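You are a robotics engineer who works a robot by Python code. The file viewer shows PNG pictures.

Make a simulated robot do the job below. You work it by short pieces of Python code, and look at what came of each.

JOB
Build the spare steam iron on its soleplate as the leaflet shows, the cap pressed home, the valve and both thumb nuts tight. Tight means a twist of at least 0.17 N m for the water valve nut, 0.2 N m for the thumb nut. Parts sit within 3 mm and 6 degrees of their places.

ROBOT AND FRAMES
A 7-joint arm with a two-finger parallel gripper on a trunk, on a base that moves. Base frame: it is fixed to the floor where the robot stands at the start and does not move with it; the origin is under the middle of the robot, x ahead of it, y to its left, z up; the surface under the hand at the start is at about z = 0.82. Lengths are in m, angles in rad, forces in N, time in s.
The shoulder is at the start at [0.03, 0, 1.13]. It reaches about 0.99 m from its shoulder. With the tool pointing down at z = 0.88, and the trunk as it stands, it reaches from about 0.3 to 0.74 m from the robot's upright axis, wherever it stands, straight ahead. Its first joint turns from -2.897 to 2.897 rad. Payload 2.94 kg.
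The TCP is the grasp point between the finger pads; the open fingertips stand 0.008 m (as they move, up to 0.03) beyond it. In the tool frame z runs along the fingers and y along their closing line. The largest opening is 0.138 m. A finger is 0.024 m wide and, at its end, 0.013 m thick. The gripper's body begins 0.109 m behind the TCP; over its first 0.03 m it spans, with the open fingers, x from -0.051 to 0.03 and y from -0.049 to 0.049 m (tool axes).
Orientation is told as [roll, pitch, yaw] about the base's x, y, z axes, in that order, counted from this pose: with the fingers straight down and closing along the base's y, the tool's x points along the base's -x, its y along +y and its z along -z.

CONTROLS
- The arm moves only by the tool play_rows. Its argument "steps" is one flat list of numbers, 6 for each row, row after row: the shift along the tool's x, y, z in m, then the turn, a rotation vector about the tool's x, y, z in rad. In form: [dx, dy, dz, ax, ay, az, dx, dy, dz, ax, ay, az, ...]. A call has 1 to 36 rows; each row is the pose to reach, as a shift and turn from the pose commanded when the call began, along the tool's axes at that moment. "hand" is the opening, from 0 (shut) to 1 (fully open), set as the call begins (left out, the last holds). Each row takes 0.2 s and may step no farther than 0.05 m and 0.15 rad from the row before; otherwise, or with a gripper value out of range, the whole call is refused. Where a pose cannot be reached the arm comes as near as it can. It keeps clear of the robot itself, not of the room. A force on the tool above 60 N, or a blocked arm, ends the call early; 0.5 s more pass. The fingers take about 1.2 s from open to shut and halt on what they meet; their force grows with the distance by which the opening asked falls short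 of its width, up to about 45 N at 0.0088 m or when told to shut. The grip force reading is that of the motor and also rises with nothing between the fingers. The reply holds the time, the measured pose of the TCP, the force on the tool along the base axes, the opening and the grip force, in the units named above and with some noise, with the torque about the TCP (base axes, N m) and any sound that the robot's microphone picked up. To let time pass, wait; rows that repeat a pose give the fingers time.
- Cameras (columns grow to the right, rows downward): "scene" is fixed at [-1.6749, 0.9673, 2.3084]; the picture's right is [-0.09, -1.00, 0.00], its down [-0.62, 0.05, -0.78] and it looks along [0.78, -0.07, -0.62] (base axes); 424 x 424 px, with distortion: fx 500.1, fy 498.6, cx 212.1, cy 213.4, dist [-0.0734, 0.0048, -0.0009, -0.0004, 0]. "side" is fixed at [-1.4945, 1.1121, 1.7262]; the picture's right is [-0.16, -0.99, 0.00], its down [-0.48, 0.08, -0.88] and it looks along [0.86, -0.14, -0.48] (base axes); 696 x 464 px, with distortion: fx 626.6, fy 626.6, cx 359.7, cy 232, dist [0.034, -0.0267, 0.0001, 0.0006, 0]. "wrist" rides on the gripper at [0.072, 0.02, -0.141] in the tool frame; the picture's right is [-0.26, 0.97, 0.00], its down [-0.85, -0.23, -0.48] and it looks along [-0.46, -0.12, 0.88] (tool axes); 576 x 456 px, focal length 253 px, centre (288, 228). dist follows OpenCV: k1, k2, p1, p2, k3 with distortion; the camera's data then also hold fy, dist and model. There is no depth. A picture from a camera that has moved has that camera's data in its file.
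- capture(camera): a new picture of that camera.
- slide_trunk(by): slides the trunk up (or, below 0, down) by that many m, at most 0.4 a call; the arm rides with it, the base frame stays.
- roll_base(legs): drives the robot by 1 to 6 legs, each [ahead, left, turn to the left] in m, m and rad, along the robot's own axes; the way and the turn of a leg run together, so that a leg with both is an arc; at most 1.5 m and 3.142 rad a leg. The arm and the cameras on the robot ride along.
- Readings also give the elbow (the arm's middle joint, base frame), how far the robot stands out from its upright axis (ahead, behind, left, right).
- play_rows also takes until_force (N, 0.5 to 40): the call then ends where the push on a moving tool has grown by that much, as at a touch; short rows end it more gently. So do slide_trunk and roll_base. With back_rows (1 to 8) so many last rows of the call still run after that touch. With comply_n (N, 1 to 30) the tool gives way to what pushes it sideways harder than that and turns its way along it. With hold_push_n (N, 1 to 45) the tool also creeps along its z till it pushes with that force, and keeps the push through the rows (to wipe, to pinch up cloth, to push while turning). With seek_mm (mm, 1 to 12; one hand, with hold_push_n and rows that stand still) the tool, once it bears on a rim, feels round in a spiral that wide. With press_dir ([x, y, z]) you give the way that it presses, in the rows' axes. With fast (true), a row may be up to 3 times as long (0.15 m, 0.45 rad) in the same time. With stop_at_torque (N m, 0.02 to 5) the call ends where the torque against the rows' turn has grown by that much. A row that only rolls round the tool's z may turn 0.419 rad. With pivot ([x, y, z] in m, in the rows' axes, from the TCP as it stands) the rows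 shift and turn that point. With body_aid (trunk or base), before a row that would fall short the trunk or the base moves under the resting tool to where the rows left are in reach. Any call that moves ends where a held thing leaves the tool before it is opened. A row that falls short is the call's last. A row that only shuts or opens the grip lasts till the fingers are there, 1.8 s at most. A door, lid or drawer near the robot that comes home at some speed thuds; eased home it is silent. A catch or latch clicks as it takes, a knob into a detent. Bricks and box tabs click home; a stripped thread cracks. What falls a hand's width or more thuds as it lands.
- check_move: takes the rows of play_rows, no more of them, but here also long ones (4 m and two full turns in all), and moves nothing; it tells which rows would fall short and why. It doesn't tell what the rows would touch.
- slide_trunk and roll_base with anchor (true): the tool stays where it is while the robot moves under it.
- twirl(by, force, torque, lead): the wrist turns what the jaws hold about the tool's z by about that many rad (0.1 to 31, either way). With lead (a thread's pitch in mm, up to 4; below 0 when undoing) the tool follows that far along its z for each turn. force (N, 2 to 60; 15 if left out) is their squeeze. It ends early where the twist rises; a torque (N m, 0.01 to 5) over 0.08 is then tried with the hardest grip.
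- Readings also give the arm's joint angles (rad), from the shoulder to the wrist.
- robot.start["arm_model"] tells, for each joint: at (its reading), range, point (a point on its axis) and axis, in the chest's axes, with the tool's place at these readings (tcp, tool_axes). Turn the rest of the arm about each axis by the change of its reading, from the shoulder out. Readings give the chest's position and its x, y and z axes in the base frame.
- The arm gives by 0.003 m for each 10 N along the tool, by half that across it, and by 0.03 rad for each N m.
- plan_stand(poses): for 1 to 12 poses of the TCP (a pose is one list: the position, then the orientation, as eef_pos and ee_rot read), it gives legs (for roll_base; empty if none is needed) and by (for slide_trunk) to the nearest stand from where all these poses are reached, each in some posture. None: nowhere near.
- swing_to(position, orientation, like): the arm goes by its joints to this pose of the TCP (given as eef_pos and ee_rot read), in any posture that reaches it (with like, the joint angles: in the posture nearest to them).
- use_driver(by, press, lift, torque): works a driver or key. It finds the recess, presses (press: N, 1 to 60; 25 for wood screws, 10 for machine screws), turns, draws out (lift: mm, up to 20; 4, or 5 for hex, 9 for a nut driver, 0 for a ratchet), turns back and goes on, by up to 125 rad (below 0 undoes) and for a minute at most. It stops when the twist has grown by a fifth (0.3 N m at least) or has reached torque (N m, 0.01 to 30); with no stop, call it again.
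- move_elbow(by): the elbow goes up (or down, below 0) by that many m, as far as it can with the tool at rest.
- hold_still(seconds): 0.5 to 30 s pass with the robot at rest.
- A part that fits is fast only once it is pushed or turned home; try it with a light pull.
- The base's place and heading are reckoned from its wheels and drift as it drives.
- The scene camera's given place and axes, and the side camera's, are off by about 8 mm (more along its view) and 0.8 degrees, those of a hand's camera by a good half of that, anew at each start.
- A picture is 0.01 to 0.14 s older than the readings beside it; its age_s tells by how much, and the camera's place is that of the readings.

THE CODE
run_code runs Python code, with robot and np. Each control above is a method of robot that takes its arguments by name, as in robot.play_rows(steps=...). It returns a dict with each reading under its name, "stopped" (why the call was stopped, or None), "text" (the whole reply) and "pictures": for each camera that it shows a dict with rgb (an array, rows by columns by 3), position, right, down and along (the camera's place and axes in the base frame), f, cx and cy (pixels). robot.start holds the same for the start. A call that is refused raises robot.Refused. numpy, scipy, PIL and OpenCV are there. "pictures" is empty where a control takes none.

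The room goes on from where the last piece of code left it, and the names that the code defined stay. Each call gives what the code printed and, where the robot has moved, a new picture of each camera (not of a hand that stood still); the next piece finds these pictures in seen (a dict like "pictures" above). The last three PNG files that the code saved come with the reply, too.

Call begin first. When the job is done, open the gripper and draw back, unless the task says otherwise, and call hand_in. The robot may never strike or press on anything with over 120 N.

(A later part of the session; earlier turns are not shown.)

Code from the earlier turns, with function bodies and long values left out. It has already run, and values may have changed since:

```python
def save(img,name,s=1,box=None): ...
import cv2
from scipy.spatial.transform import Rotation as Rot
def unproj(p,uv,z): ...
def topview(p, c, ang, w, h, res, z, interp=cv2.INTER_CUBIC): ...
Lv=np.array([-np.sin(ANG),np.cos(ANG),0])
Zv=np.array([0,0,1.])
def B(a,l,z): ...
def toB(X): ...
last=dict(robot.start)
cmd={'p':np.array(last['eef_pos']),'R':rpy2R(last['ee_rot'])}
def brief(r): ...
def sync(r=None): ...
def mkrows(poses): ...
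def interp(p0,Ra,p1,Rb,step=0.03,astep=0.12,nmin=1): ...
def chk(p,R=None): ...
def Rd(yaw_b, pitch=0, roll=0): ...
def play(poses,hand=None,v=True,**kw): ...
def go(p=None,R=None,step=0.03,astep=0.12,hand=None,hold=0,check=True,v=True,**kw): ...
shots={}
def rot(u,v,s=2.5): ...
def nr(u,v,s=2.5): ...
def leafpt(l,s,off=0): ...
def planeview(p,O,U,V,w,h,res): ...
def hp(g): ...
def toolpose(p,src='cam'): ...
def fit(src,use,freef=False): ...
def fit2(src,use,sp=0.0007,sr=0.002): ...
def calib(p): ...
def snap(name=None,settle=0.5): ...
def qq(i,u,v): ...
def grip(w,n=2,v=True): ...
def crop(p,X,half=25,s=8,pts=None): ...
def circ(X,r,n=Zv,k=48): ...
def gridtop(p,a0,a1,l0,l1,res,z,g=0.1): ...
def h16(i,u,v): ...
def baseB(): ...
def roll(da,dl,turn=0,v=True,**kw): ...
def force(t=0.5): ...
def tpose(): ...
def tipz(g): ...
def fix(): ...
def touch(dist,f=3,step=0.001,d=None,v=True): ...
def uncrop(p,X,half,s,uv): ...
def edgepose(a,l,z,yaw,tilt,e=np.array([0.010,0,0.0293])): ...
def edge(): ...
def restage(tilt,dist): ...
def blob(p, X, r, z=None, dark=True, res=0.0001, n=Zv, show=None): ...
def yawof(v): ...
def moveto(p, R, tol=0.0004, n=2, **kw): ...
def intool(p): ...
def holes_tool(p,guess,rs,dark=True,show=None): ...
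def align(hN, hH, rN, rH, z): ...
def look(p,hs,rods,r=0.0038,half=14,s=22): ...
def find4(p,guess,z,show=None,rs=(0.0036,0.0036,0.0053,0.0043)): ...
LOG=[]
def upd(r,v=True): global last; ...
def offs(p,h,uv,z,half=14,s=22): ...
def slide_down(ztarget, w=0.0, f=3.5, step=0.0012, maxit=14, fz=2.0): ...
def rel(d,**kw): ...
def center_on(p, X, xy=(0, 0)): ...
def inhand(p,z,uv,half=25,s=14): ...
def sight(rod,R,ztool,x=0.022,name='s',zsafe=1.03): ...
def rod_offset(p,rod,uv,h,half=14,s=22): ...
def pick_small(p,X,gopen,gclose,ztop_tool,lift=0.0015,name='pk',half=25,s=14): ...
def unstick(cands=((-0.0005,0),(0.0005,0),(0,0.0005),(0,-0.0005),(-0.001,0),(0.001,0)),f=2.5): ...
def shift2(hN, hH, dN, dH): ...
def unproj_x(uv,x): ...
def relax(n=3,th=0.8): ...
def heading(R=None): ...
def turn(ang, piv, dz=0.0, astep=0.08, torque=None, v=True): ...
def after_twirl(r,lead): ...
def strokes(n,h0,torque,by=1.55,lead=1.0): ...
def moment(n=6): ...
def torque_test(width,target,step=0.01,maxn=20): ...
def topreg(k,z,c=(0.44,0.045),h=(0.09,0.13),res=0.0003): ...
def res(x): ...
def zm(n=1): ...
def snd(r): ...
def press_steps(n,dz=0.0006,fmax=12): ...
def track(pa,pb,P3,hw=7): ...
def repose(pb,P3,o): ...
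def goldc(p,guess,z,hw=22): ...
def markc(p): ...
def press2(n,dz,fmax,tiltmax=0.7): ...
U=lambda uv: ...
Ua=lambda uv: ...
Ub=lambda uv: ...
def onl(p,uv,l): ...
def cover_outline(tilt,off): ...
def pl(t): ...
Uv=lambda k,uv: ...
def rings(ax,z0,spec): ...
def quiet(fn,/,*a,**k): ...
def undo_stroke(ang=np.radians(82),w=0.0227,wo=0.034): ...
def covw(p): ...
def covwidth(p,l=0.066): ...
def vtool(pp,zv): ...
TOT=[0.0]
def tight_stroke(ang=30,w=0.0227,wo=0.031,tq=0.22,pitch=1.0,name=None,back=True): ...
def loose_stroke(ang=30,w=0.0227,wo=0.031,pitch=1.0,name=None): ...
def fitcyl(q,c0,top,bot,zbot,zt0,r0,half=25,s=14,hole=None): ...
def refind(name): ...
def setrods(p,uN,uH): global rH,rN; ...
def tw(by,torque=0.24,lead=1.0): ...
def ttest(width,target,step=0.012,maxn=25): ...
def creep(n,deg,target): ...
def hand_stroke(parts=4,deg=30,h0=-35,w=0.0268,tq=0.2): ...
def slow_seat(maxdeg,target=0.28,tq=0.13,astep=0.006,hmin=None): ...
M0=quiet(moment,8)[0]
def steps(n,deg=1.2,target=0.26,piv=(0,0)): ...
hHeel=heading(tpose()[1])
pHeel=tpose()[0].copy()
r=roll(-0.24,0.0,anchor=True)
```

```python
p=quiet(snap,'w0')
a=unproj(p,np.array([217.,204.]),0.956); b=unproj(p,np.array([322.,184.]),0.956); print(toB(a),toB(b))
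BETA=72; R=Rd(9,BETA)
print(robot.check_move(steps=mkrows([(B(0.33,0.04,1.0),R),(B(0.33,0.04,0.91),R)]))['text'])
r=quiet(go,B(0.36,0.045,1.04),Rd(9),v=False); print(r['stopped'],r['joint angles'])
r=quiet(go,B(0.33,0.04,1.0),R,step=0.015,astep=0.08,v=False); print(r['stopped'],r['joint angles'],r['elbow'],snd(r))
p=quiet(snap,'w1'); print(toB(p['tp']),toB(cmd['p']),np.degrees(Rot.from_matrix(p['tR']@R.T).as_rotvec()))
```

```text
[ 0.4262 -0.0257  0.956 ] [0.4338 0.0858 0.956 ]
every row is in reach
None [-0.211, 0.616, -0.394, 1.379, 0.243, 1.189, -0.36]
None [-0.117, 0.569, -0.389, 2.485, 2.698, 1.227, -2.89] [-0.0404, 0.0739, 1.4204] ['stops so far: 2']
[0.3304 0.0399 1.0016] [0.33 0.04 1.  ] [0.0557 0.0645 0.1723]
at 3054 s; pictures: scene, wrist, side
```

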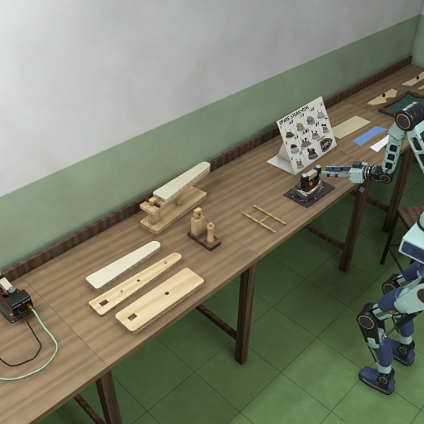

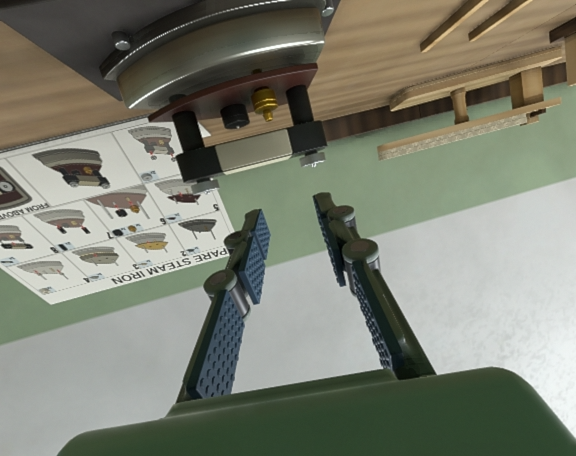

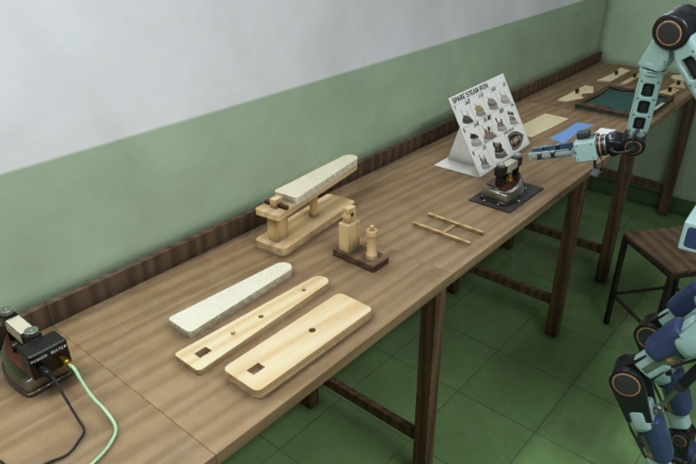

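```python
r=quiet(go,B(0.33,0.04,1.06),R,v=False); r=quiet(go,B(0.40,0.05,1.14),R,v=False); print(r['stopped'],r['joint angles'])
q0=last['joint angles']
try:
    r=robot.swing_to(position=[float(x) for x in last['eef_pos']],orientation=[float(x) for x in last['ee_rot']],like=[0.0,0.25,0.0,2.2,0.0,-0.6,0.0]); quiet(upd,r,False); print(r['text'])
except Exception as e: print('refused',e)
quiet(force); fix(); print(toB(cmd['p']),np.degrees(Rot.from_matrix(cmd['R']@R.T).as_rotvec()))
```

```text
None [-0.195, 0.23, -0.403, 2.253, 2.538, 0.681, -2.674]
time: 3060.8
eef_pos: [0.2729, 0.2951, 1.1428]
ee_rot: [0.003, -1.248, 0.854]
wrist_force: [-1.2, 0.2, -0.5]
moment: [0.0, 0.0, -0.01]
finger_gap: 0.038
grip_force: 0.0
joint angles: [0.401, 0.222, 0.248, 2.25, -0.515, -0.602, 0.281]
elbow: [-0.0943, -0.0376, 1.4819]
trunk travel left (down, up): [-0.356, 0.098]
robot x, y, heading: [-0.2289, -0.0941, 0.695]
stands out: [0.672, 0.283, 0.285, 0.283]
chest position: [-0.2252, -0.0988, 1.1374]
chest axes: [[0.7642, 0.6449, -0.0001], [-0.6449, 0.7642, 0.0001], [0.0001, 0.0, 1.0]]
stops so far: 2
[0.3993 0.0506 1.1427] [-0.3416  0.3614  0.1867]
at 3061 s; pictures: scene, wrist, side
```

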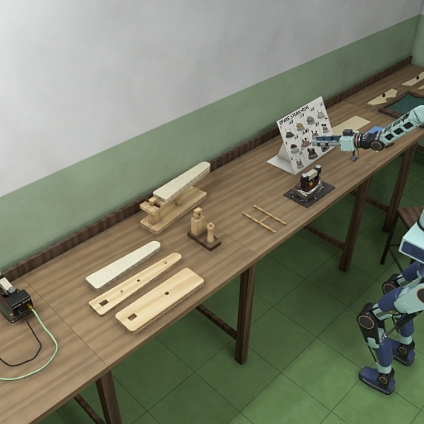

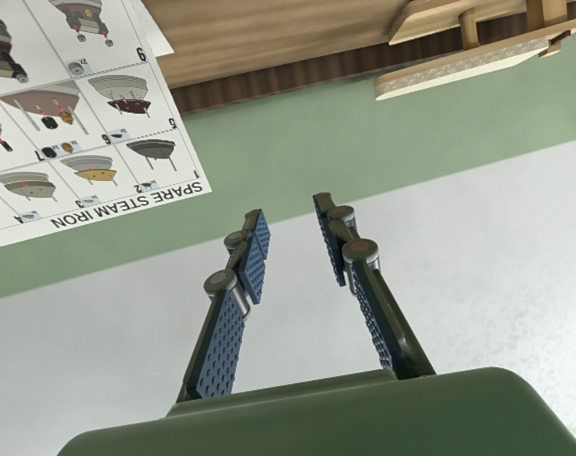

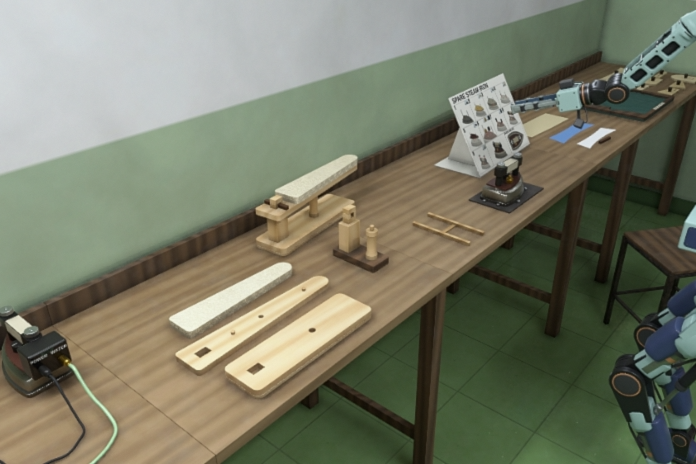

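```python
r=quiet(go,B(0.355,0.042,1.10),R,step=0.02,v=False); print(r['stopped'],r['joint angles'])
r=quiet(go,B(0.345,0.042,0.96),R,step=0.015,v=False); print(r['stopped'],r['joint angles'])
quiet(grip,0.031,n=2)
r=quiet(go,B(0.345,0.042,0.917),R,step=0.008,v=False,until_force=5); print(r['stopped'],r['joint angles'],r['elbow'])
p=quiet(snap,'w2'); print(toB(p['tp']),toB(cmd['p']),toB(p['position']))
im,_=planeview(p,B(0.413,0.13,0.97),-Lv,-Zv,0.19,0.12,0.00015); im=im.copy()
for zz in np.arange(0.86,0.97,0.01): y=int((0.97-zz)/0.00015); cv2.line(im,(0,y),(20,y),(255,255,0)); cv2.putText(im,'%.2f'%zz,(22,y+4),0,0.5,(255,255,0))
for ll in np.arange(-0.05,0.13,0.01): x=int((0.13-ll)/0.00015); cv2.line(im,(x,0),(x,15),(255,255,0)); cv2.putText(im,'%.2f'%ll,(x-18,30),0,0.45,(255,255,0))
save(im,'a.png')
```

```text
None [0.424, 0.251, 0.208, 2.414, -0.489, -0.799, 0.178]
None [0.342, 0.689, 0.115, 2.412, -0.394, -1.192, -0.056]
None [0.333, 0.834, 0.105, 2.368, -0.389, -1.283, -0.103] [0.0667, 0.0262, 1.352]
[0.345  0.0422 0.9193] [0.345 0.042 0.917] [0.1822 0.0337 0.887 ]
at 3068 s; pictures: scene, wrist, side, a.png
```

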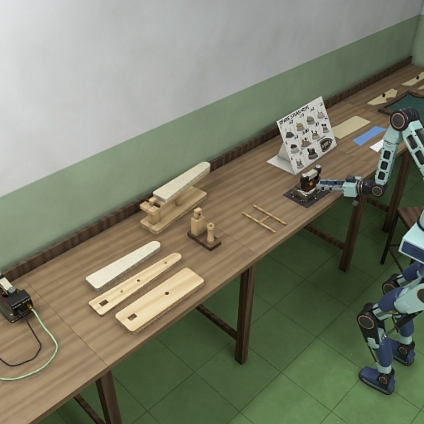

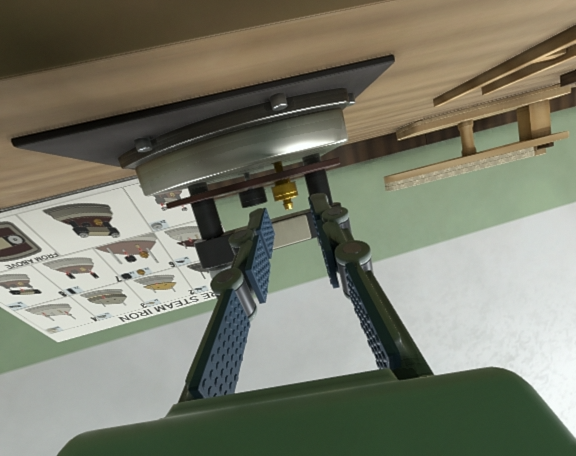

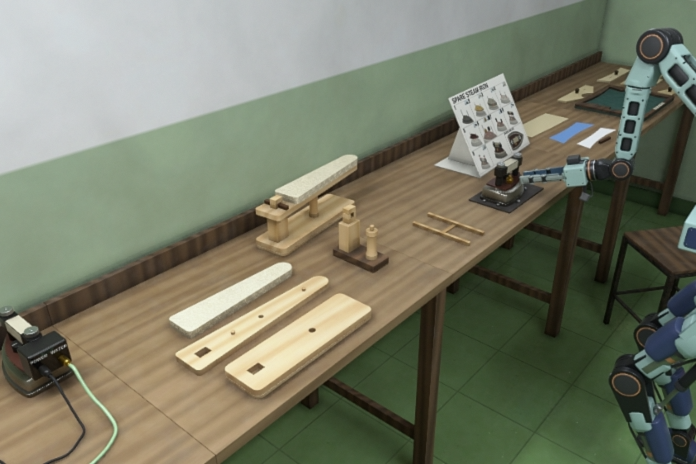

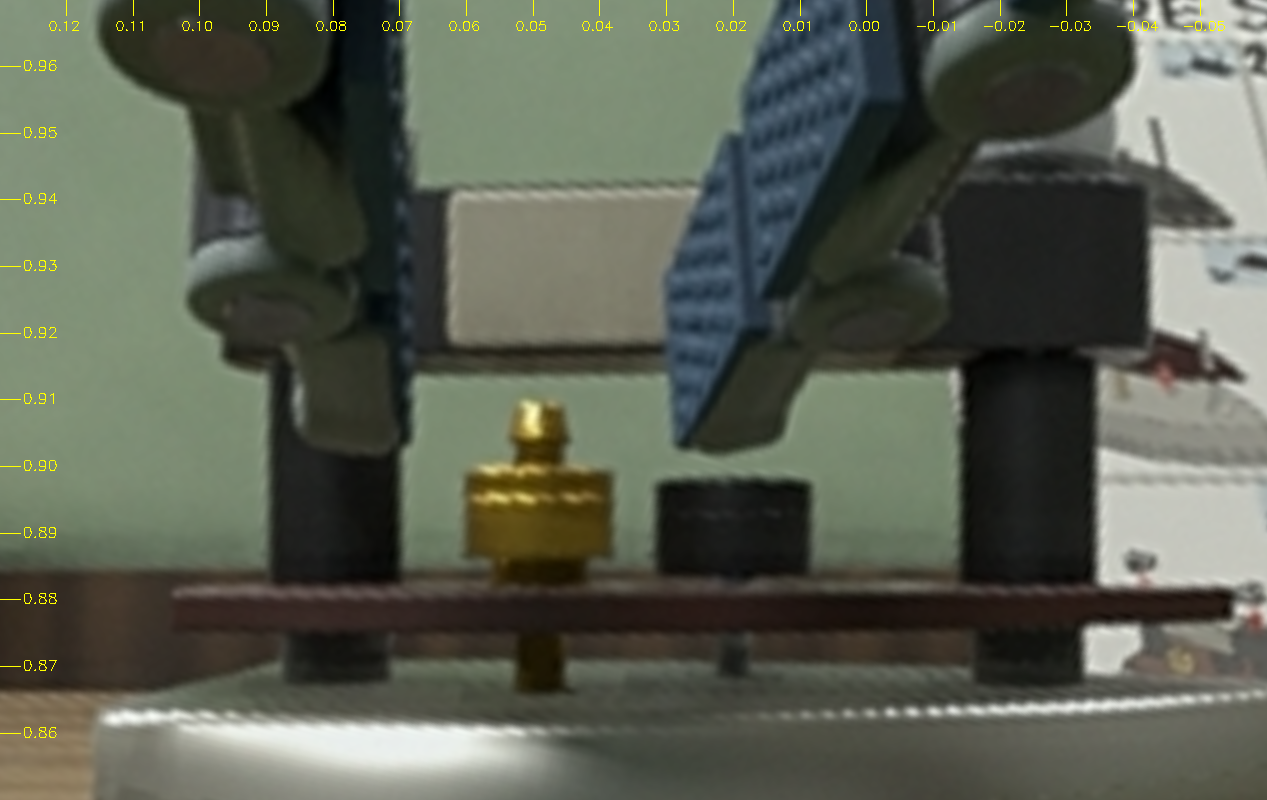

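```python
AX=B(0.414,0.049,0.8964); HI=-3.2
off=cmd['p']-0.5*(p['tp']+np.array(p['eef_pos'])); print(toB(off))
def vpose(psi,s0=0.0035):
    R_=Rd(psi+HI,BETA); d=R_[:,2].copy(); d[2]=0; d/=np.linalg.norm(d)
    return AX+off+d*s0-R_[:,2]*0.0298,R_
pp,RR=vpose(12,-0.038); r=quiet(go,pp,RR,step=0.005,v=False,until_force=4); print(r['stopped'])
pp,RR=vpose(12,-0.014); r=quiet(go,pp,RR,step=0.004,v=False,until_force=3); print(r['stopped'],r['joint angles'])
def sideview(p,a=0.414):
    im,_=planeview(p,B(a,0.10,0.93),-Lv,-Zv,0.10,0.07,0.0001); im=im.copy()
    for zz in np.arange(0.87,0.93,0.01): y=int((0.93-zz)/0.0001); cv2.line(im,(0,y),(20,y),(255,255,0)); cv2.putText(im,'%.2f'%zz,(22,y+4),0,0.5,(255,255,0))
    for ll in np.arange(0.01,0.10,0.01): x=int((0.10-ll)/0.0001); cv2.line(im,(x,0),(x,15),(255,255,0)); cv2.putText(im,'%.2f'%ll,(x-18,30),0,0.45,(255,255,0))
    return im
p=quiet(snap,'w3'); print(toB(p['tp']),toB(np.array(p['eef_pos'])),toB(cmd['p']-off)); save(sideview(p),'a.png')
```

```text
[-0.0003 -0.0007 -0.0022]
None
None [0.319, 0.89, 0.112, 2.274, -0.367, -1.246, -0.096]
[0.3722 0.0418 0.902 ] [0.3711 0.0424 0.9031] [0.3722 0.0425 0.9056]
at 3072 s; pictures: scene, wrist, side, a.png
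```

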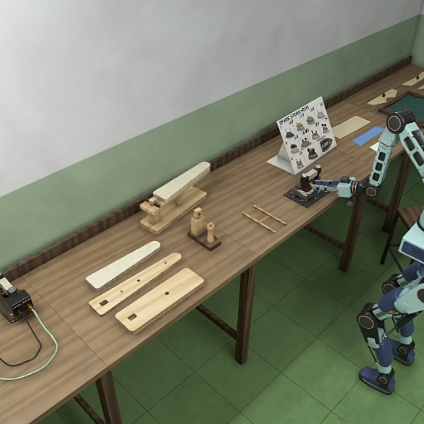

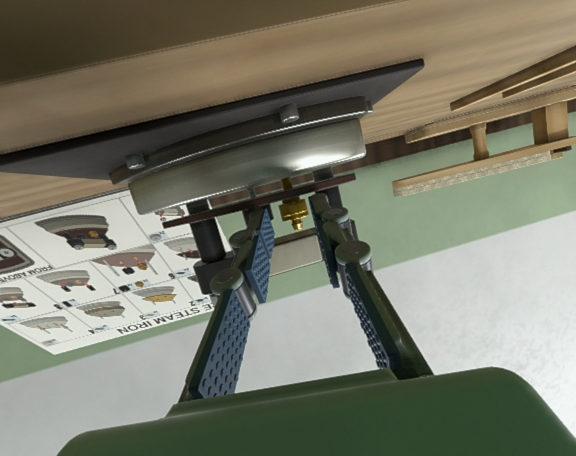

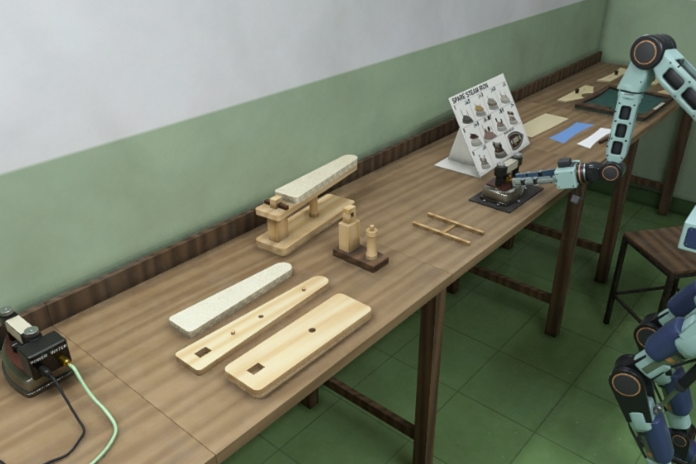

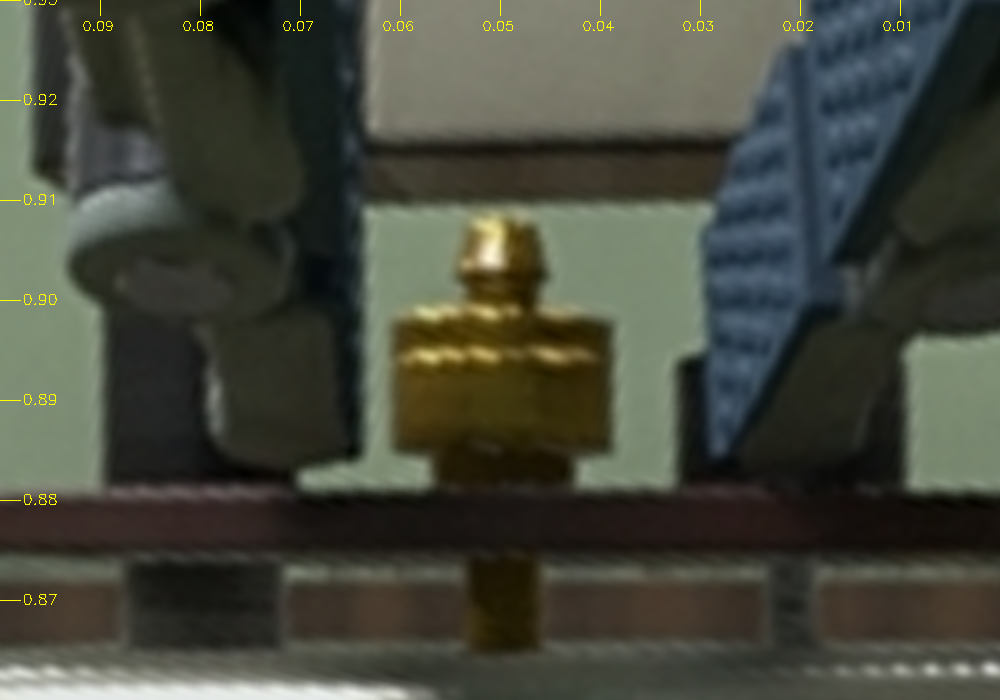

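```python
AX=B(0.414,0.0506,0.8966)
pp,RR=vpose(12,-0.014); quiet(go,pp,RR,v=False)
def gov(psi,s0=0.0035,f=3,astep=0.03):
    # swing about the valve's axis
    global PSI
    n=max(1,int(np.ceil(abs(psi-PSI)/np.degrees(astep)))); ps=[vpose(PSI+(psi-PSI)*k/n,s0) for k in range(1,n+1)]
    r=quiet(play,ps,v=False); PSI=psi; return r
PSI=12
pp,RR=vpose(12,0.0035); r=quiet(go,pp,RR,step=0.0015,v=False,until_force=3); print(r['stopped'],quiet(zm))
ims=[]
if not r['stopped']:
    ims.append(sideview(quiet(snap,'w4')))
    for psi in (18,24):
        gov(psi); print(psi,quiet(zm),last['joint angles'])
        if np.linalg.norm(last['mean force'])>2: break
    ims.append(sideview(quiet(snap,'w5')))
    save(np.hstack([i[:,100:900] for i in ims]),'a.png')
```

```text
None (np.float64(0.9036149403072099), array([ 0.22,  0.35, -0.12]), array([ 0.  , -0.01,  0.01]))
18 (np.float64(0.9025916759553526), array([-0.19, -0.07, -0.07]), array([-0.04,  0.01,  0.03])) [0.351, 0.899, 0.091, 2.183, -0.538, -1.171, -0.037]
24 (np.float64(0.9038909407822749), array([ 0.08,  0.25, -0.23]), array([-0.01,  0.01,  0.03])) [0.391, 0.904, 0.066, 2.136, -0.719, -1.147, 0.028]
at 3080 s; pictures: scene, wrist, side, a.png
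```

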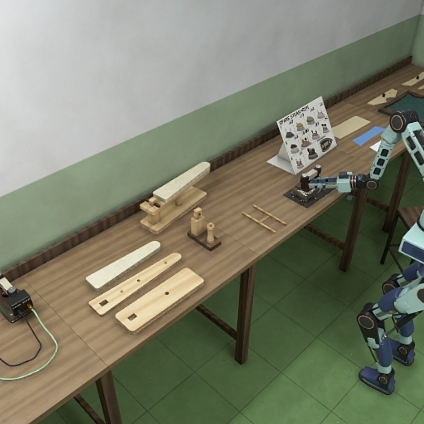

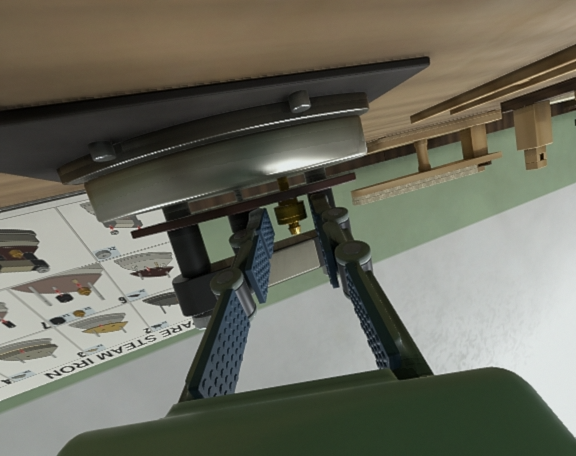

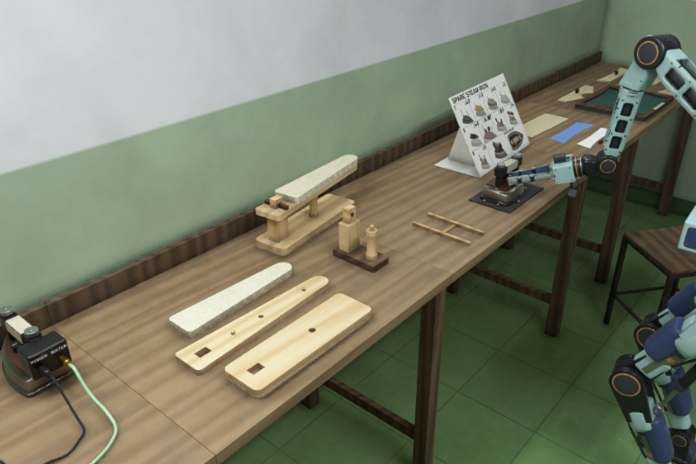

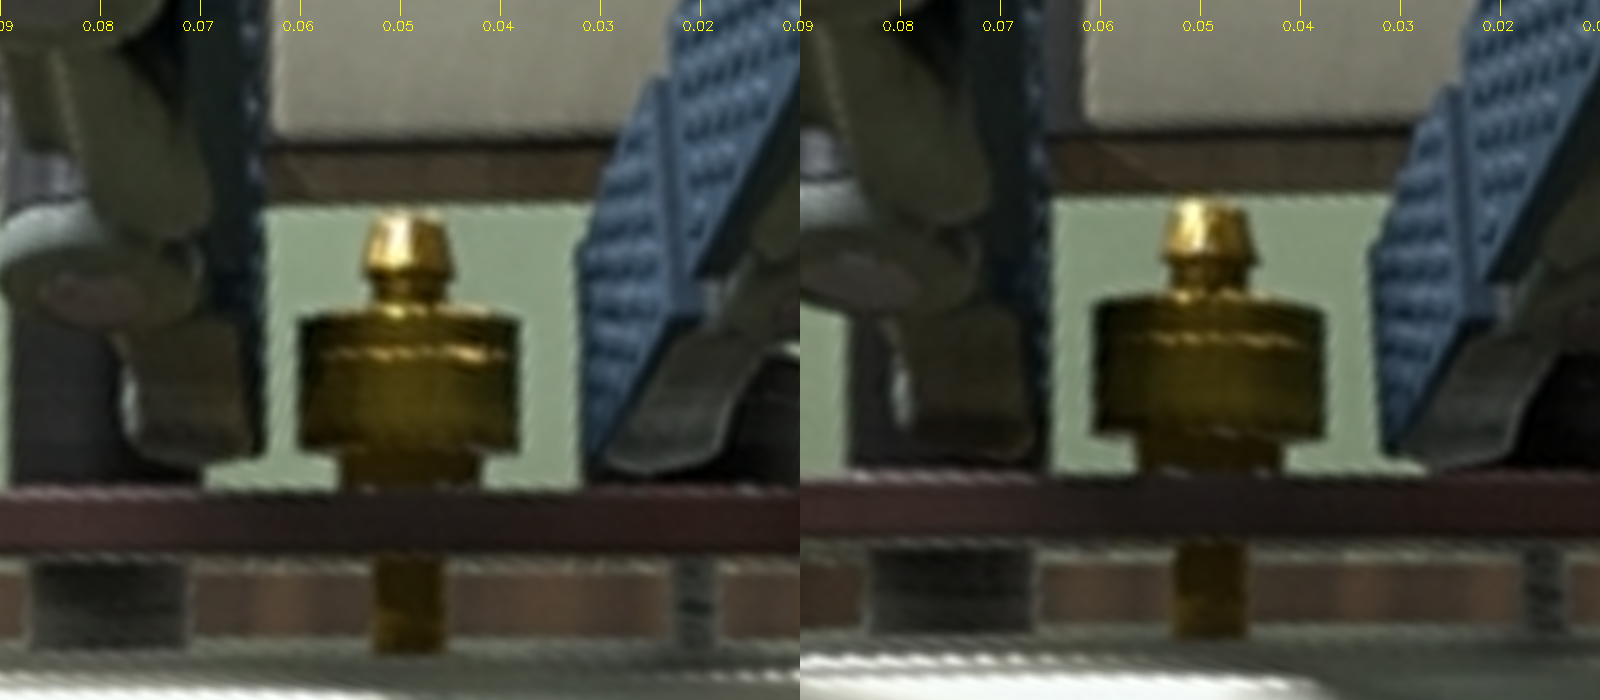

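```python
AX=B(0.414,0.0510,0.8976); gov(12)
pp,RR=vpose(12,-0.019); quiet(go,pp,RR,step=0.004,v=False); quiet(grip,0.001,n=3)
dvec=RR[:,2].copy(); dvec[2]=0; dvec/=np.linalg.norm(dvec)
t0=tpose()[0].copy(); c0=cmd['p'].copy()
r=touch(0.014,f=2.0,step=0.0005,d=dvec); z,F,M=quiet(zm,2); t1=tpose()[0].copy()
print('moved',(t1-t0)@dvec,(cmd['p']-c0)@dvec,'F',toB(F),'tip s',((cmd['p']+RR[:,2]*0.0298)-AX-off)@dvec, 'measured tip',toB(t1+RR[:,2]*0.0298))
for k in range(3):
    quiet(go,cmd['p']+dvec*0.0005,check=False,v=False); z,F,M=quiet(zm); print('s %.4f'%(((cmd['p']+RR[:,2]*0.0298)-AX-off)@dvec),toB(F).round(1),toB(tpose()[0]+RR[:,2]*0.0298))
    if np.linalg.norm(F)>2.5: break
pp,RR=vpose(12,-0.019); quiet(go,pp,RR,step=0.004,v=False); quiet(grip,0.031,n=3)
```

```text
! 3089.4 stops so far: 2
TOUCH stopped in row 22: the force on the tool at [0.3771 0.0437 0.9032] F [0.5, -0.6, 0.0] M [0.01, 0.01, -0.02] gap 0.0 []
moved 0.010476660756703745 0.010410562317941208 F [0.1336 0.1359 0.075 ] tip s -0.008589437682058807 measured tip [0.4052 0.048  0.8939]
s -0.0081 [-0.3  0.2  0. ] [0.4052 0.048  0.8939]
s -0.0076 [-1.2 -0.5  0.3] [0.4053 0.0482 0.894 ]
s -0.0071 [-2.1 -1.   0.4] [0.4054 0.0492 0.8959]
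at 3095 s; pictures: scene, wrist, side
```

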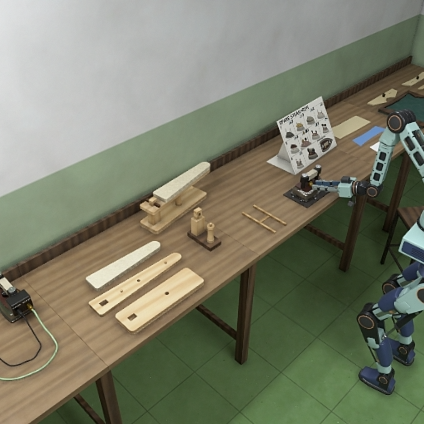

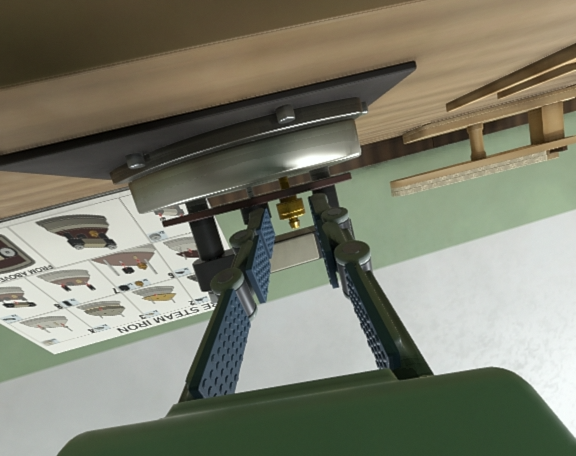

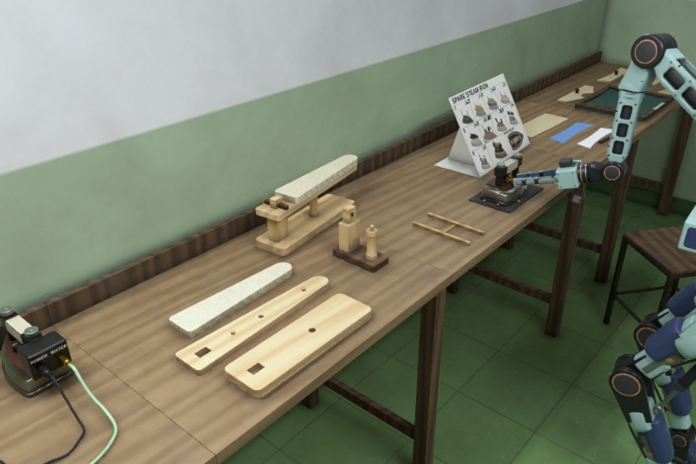

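```python
S0=0.004
pp,RR=vpose(12,S0); r=quiet(go,pp,RR,step=0.0015,v=False,until_force=3); print(r['stopped'],quiet(zm)); PSI=12
for psi in (6,2,-2,-4):
    gov(psi,S0); z,F,M=quiet(zm); print(psi,toB(F).round(1),round(z,4))
    if np.linalg.norm(F)>1.2: break
im1=sideview(quiet(snap,'w6'))
for psi in (20,24,26,28):
    gov(psi,S0); z,F,M=quiet(zm); print(psi,toB(F).round(1),round(z,4))
    if np.linalg.norm(F)>1.2: break
im2=sideview(quiet(snap,'w7')); save(np.hstack([i[:,100:900] for i in (im1,im2)]),'a.png')
```

```text
None (np.float64(0.9047073565108269), array([-0.06,  0.08, -0.03]), array([-0.02,  0.  ,  0.01]))
6 [-0.   0.1 -0.1] 0.905
2 [ 0.2 -0.3 -0.2] 0.9035
-2 [-0.2  0.1 -0.3] 0.904
-4 [-0.4  0.1  0. ] 0.9047
20 [-0.1  0.   0.1] 0.904
24 [ 0.1 -0.3  0.2] 0.9038
26 [-0.3 -0.1 -0. ] 0.9047
28 [ 0.1 -0.2 -0. ] 0.9036
at 3114 s; pictures: scene, wrist, side, a.png
```

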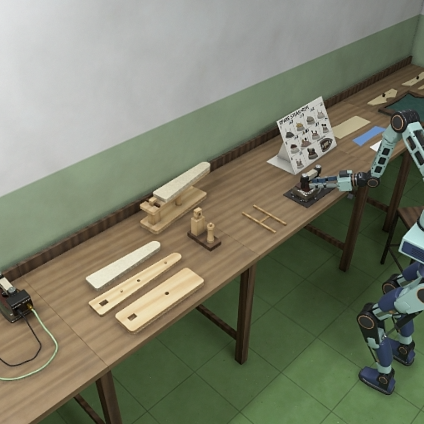

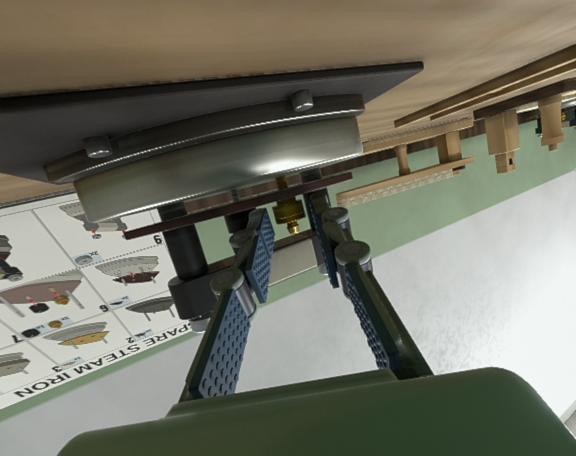

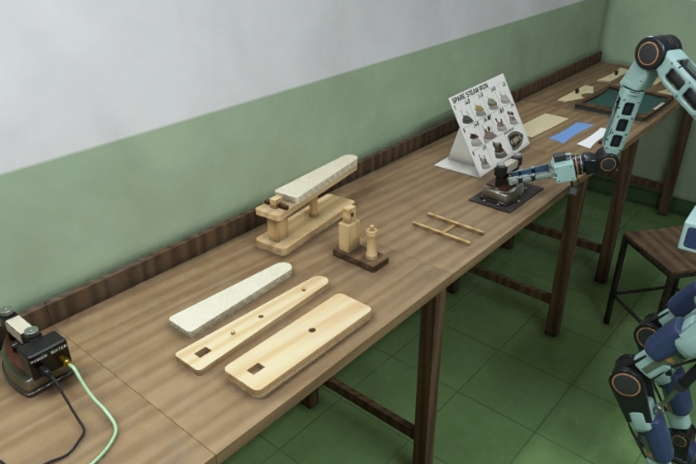

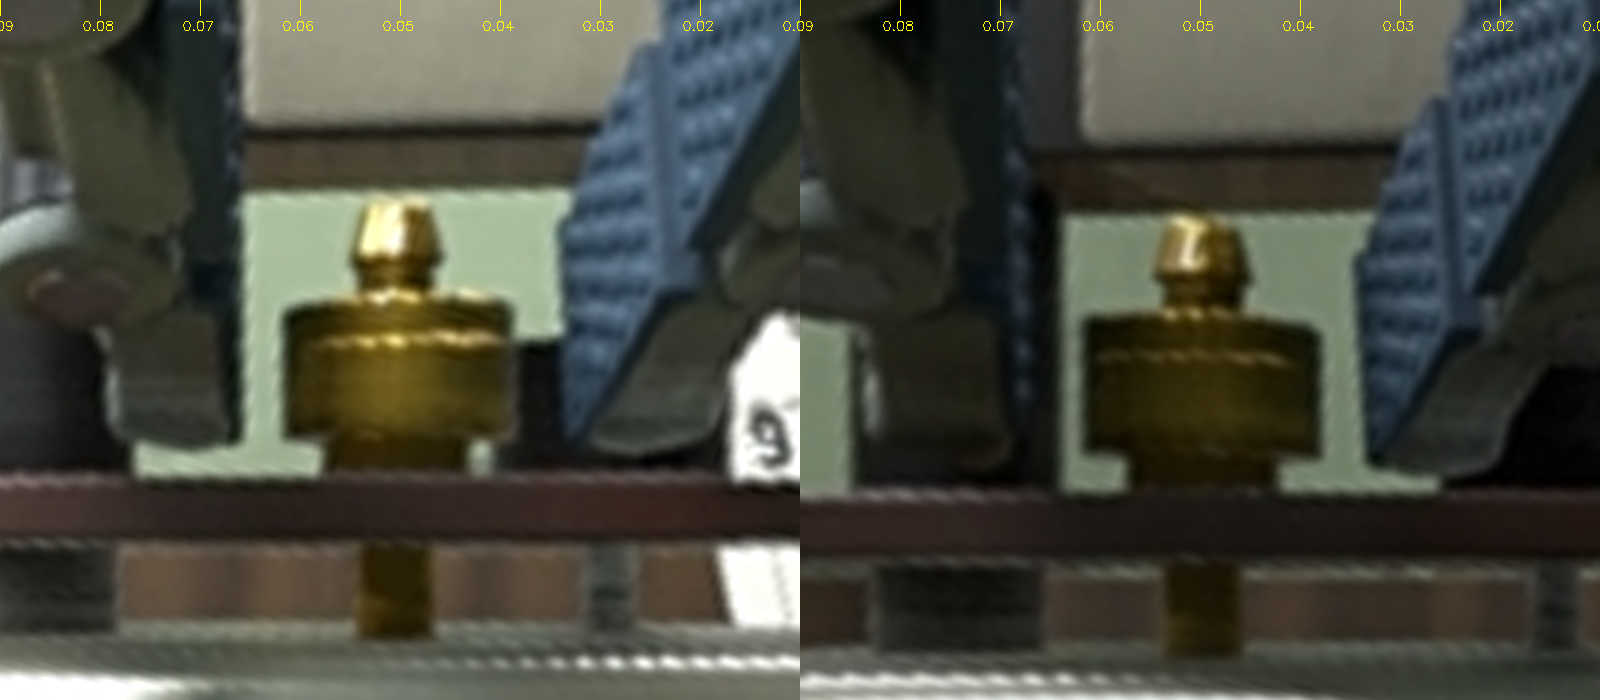

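```python
def psi_meas():
    d=tpose()[1][:,2]; d=toB(d); return np.degrees(np.arctan2(d[1],d[0]))-HI
def maxis(n=4):
    M,F=quiet(moment,n); rr=cmd['p']-(AX+off); return (M-MV0)[2]+np.cross(rr,F-FV0)[2],F
MV0,FV0=quiet(moment,10); print(MV0,FV0)
def resync():
    global PSI,off
    quiet(force); fix(); PSI=psi_meas(); pp,RR=vpose(PSI,S0); print('   resync shift',toB(cmd['p']-pp).round(4))
def vturn(psi,tq=None,astep=0.012):
    global PSI
    n=max(1,int(np.ceil(abs(psi-PSI)/np.degrees(astep)))); ps=[vpose(PSI+(psi-PSI)*k/n,S0) for k in range(1,n+1)]; p0_=PSI
    kw={} if tq is None else dict(stop_at_torque=tq)
    for i in range(0,n,36):
        ch=ps[i:i+36]; r=quiet(upd,robot.play_rows(steps=mkrows(ch),**kw),False)
        if r['stopped']: resync(); break
        cmd['p'],cmd['R']=ch[-1]
    else: PSI=psi
    TOT[0]+=p0_-PSI; return r
def vstroke(tq=0.22):
    quiet(grip,0.0105,n=3); g=last['finger_gap']; m0_,F0=maxis(2); out=[]
    for psi in (12,-3):
        r=vturn(psi,tq); m,F=maxis(3); s=[x[:60] for x in snd(r) if 'stops so far' not in x]; out.append('%.3f'%m)
        if r['stopped'] or s or m>0.17: break
    print('tot %.0f psi %.1f'%(TOT[0],PSI),'gap',g,last['finger_gap'],'m0 %.2f'%m0_,'m',out,'F0',toB(F0).round(1),'F',toB(F).round(1),r['stopped'] and r['stopped'][:30],s)
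    if r['stopped'] or s or m>0.17: return False
    quiet(grip,0.031,n=2); gov(27,S0,astep=0.06); return True
print(TOT); gov(27,S0)
for k in range(3):
    if not vstroke(): break
save(sideview(quiet(snap,'w8')),'a.png')
```

```text
[0.01  0.002 0.016] [ 0.034 -0.031 -0.095]
[np.float64(180.0)]
tot 210 psi -3.0 gap 0.023 0.023 m0 -0.00 m ['-0.027', '-0.045'] F0 [ 0.7 -1.1  0.1] F [ 0.8  2.7 -1.2] None []
tot 240 psi -3.0 gap 0.0226 0.0226 m0 -0.01 m ['-0.011', '0.007'] F0 [-1.7  2.1  0. ] F [2.3 1.2 1.2] None []
tot 270 psi -3.0 gap 0.0227 0.0227 m0 -0.02 m ['-0.012', '0.002'] F0 [-0.3  0.5  0.1] F [-3.3  1.4  2.3] None []
at 3174 s; pictures: scene, wrist, side, a.png
```

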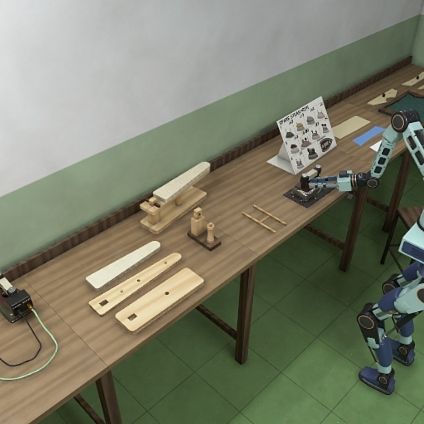

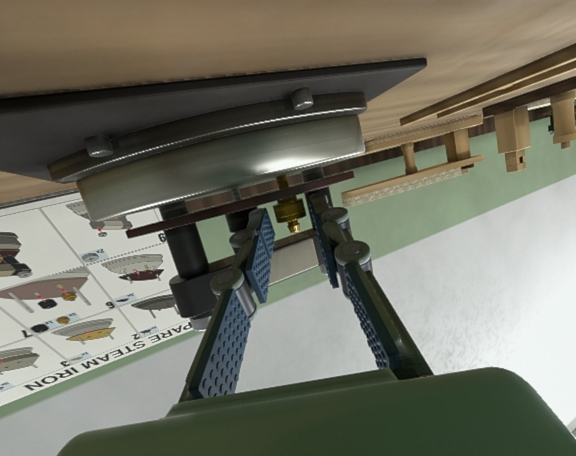

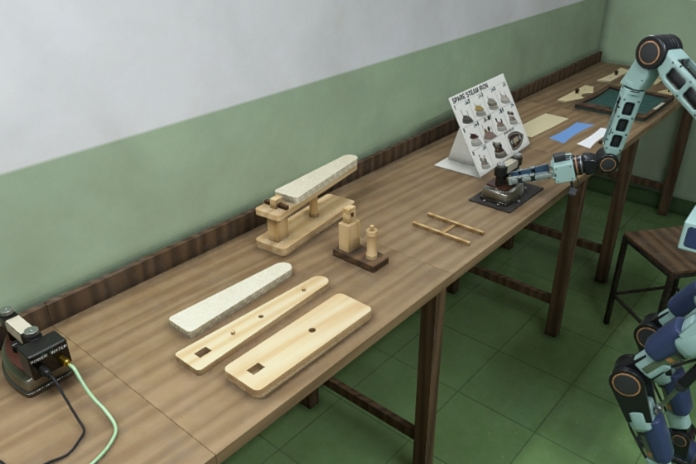

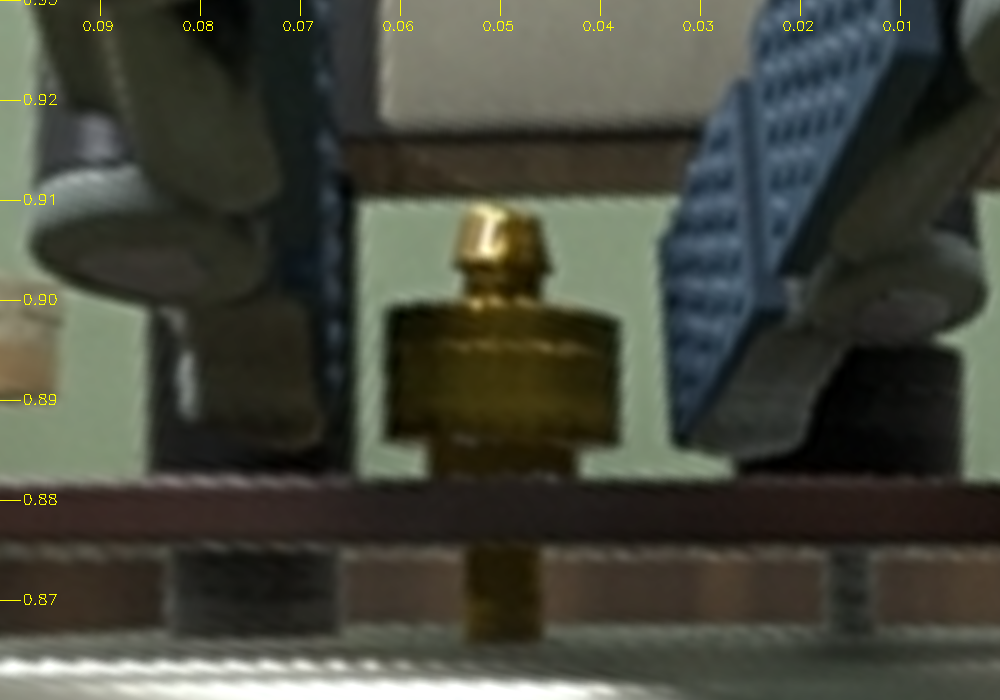

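```python
for k in range(8):
    if not vstroke(): break
save(np.hstack([sideview(pp)[:,100:900] for pp in(shots['w8'],quiet(snap,'w9'))]),'a.png')
print([(pl(t)['time'],l) for t in LOG[-400:] for l in t.split('\n') if 'heard' in l])
```

```text
tot 300 psi -3.0 gap 0.0227 0.0227 m0 -0.02 m ['-0.019', '-0.039'] F0 [0.2 1.2 0.7] F [0.1 0.7 0.5] None []
tot 330 psi -3.0 gap 0.0227 0.0227 m0 0.03 m ['0.025', '0.034'] F0 [-1.4  1.8  0.2] F [-4.2  1.  -0.1] None []
tot 360 psi -3.0 gap 0.023 0.023 m0 -0.00 m ['0.041', '0.043'] F0 [ 0.6 -0.9  0. ] F [ 3.7 -0.4  1. ] None []
tot 390 psi -3.0 gap 0.023 0.023 m0 0.03 m ['0.021', '0.075'] F0 [0.3 0.3 0.4] F [0.4 1.  0.3] None []
   resync shift [-0.      0.0002  0.0008]
tot 401 psi 16.4 gap 0.0227 0.0227 m0 -0.02 m ['-0.044'] F0 [ 1.5 -2.1  0.3] F [0.  0.4 0.1] stopped in row 18: the torque  []
[]
at 3263 s; pictures: scene, wrist, side, a.png
```

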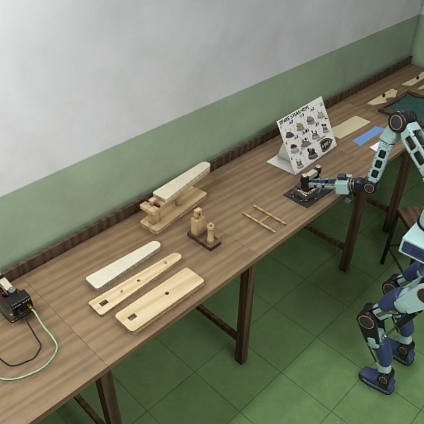

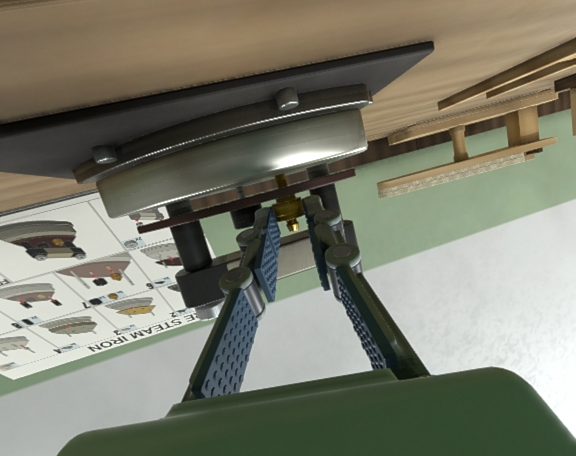

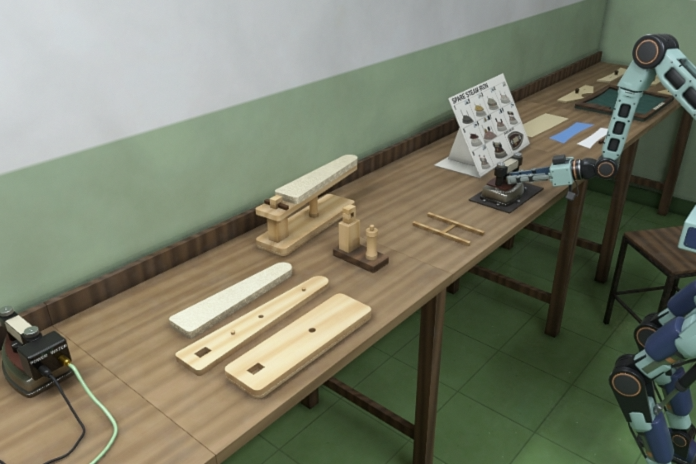

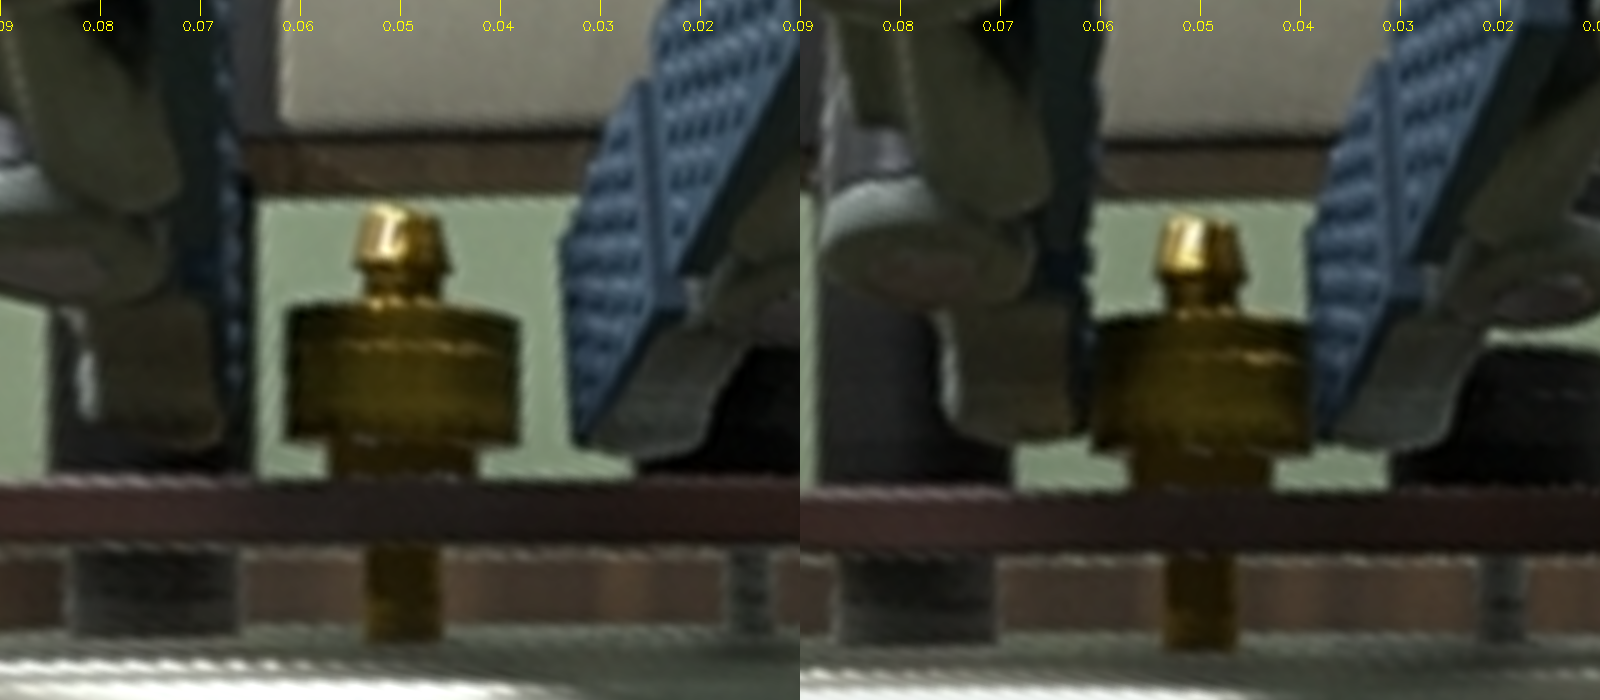

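```python
def vsteps(psi_end,deg=1.0,target=0.26):
    out=[]
    while PSI>psi_end+0.01:
        r=vturn(max(psi_end,PSI-deg)); s=[x[:60] for x in snd(r) if 'stops so far' not in x]; m,F=maxis(2)
        if m>0.17: m,F=maxis(5)
        out.append(round(float(m),2))
        if m>=target or s: break
    print('tot %.0f psi %.1f'%(TOT[0],PSI),out,'F',toB(F).round(1),'gap',last['finger_gap'],s); return m
m=vsteps(-3)
```

```text
tot 420 psi -3.0 [0.12, 0.1, 0.08, 0.16, 0.08, 0.1, 0.1, 0.13, 0.12, 0.07, 0.07, 0.09, 0.09, 0.07, 0.08, 0.11, 0.12, 0.11, 0.08, 0.09] F [2.3 0.8 3.3] gap 0.0227 []
at 3294 s; pictures: scene, wrist, side
```

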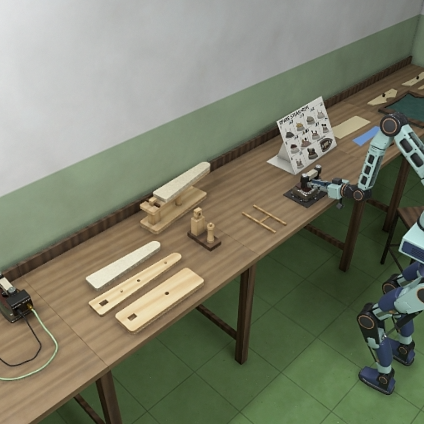

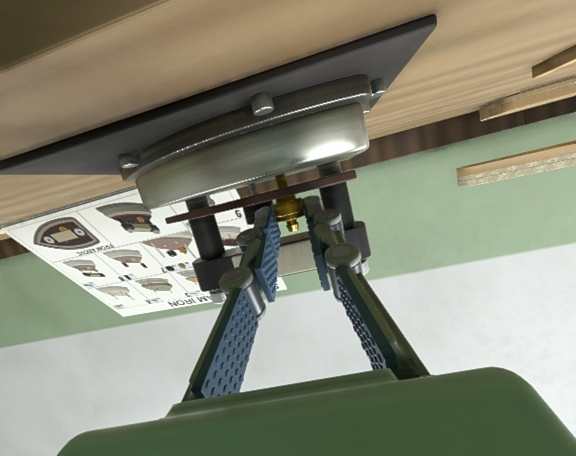

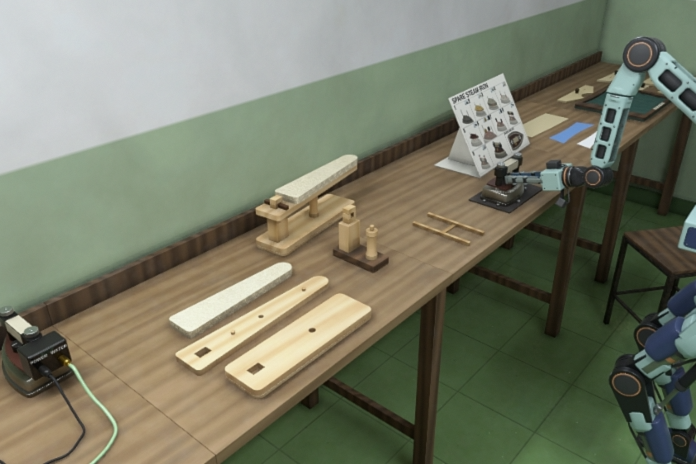

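```python
quiet(grip,0.031,n=2); gov(27,S0,astep=0.06)
def vstroke2(target=0.2,deg=3.0):
    quiet(grip,0.0105,n=3); g=last['finger_gap']; m0_,F0=maxis(2)
    print('grip gap',g,'m0 %.2f'%m0_,'F0',toB(F0).round(1))
    m=vsteps(-3,deg=deg,target=target)
    if m>=target or PSI>-2.9: return False
    quiet(grip,0.031,n=2); gov(27,S0,astep=0.06); return True
print(vstroke2(0.2,2.0))
print([l for l in LOG[-400:] if 'heard' in str(l)][-3:])
```

```text
grip gap 0.0227 m0 -0.01 F0 [-0.7  1.6 -0.2]
tot 450 psi -3.0 [0.12, 0.14, 0.11, 0.1, 0.1, 0.11, 0.13, 0.12, 0.1, 0.13, 0.12, 0.14, 0.12, 0.14, 0.14] F [-2.4  2.2  0.2] gap 0.0227 []
True
[]
at 3329 s; pictures: scene, wrist, side
```

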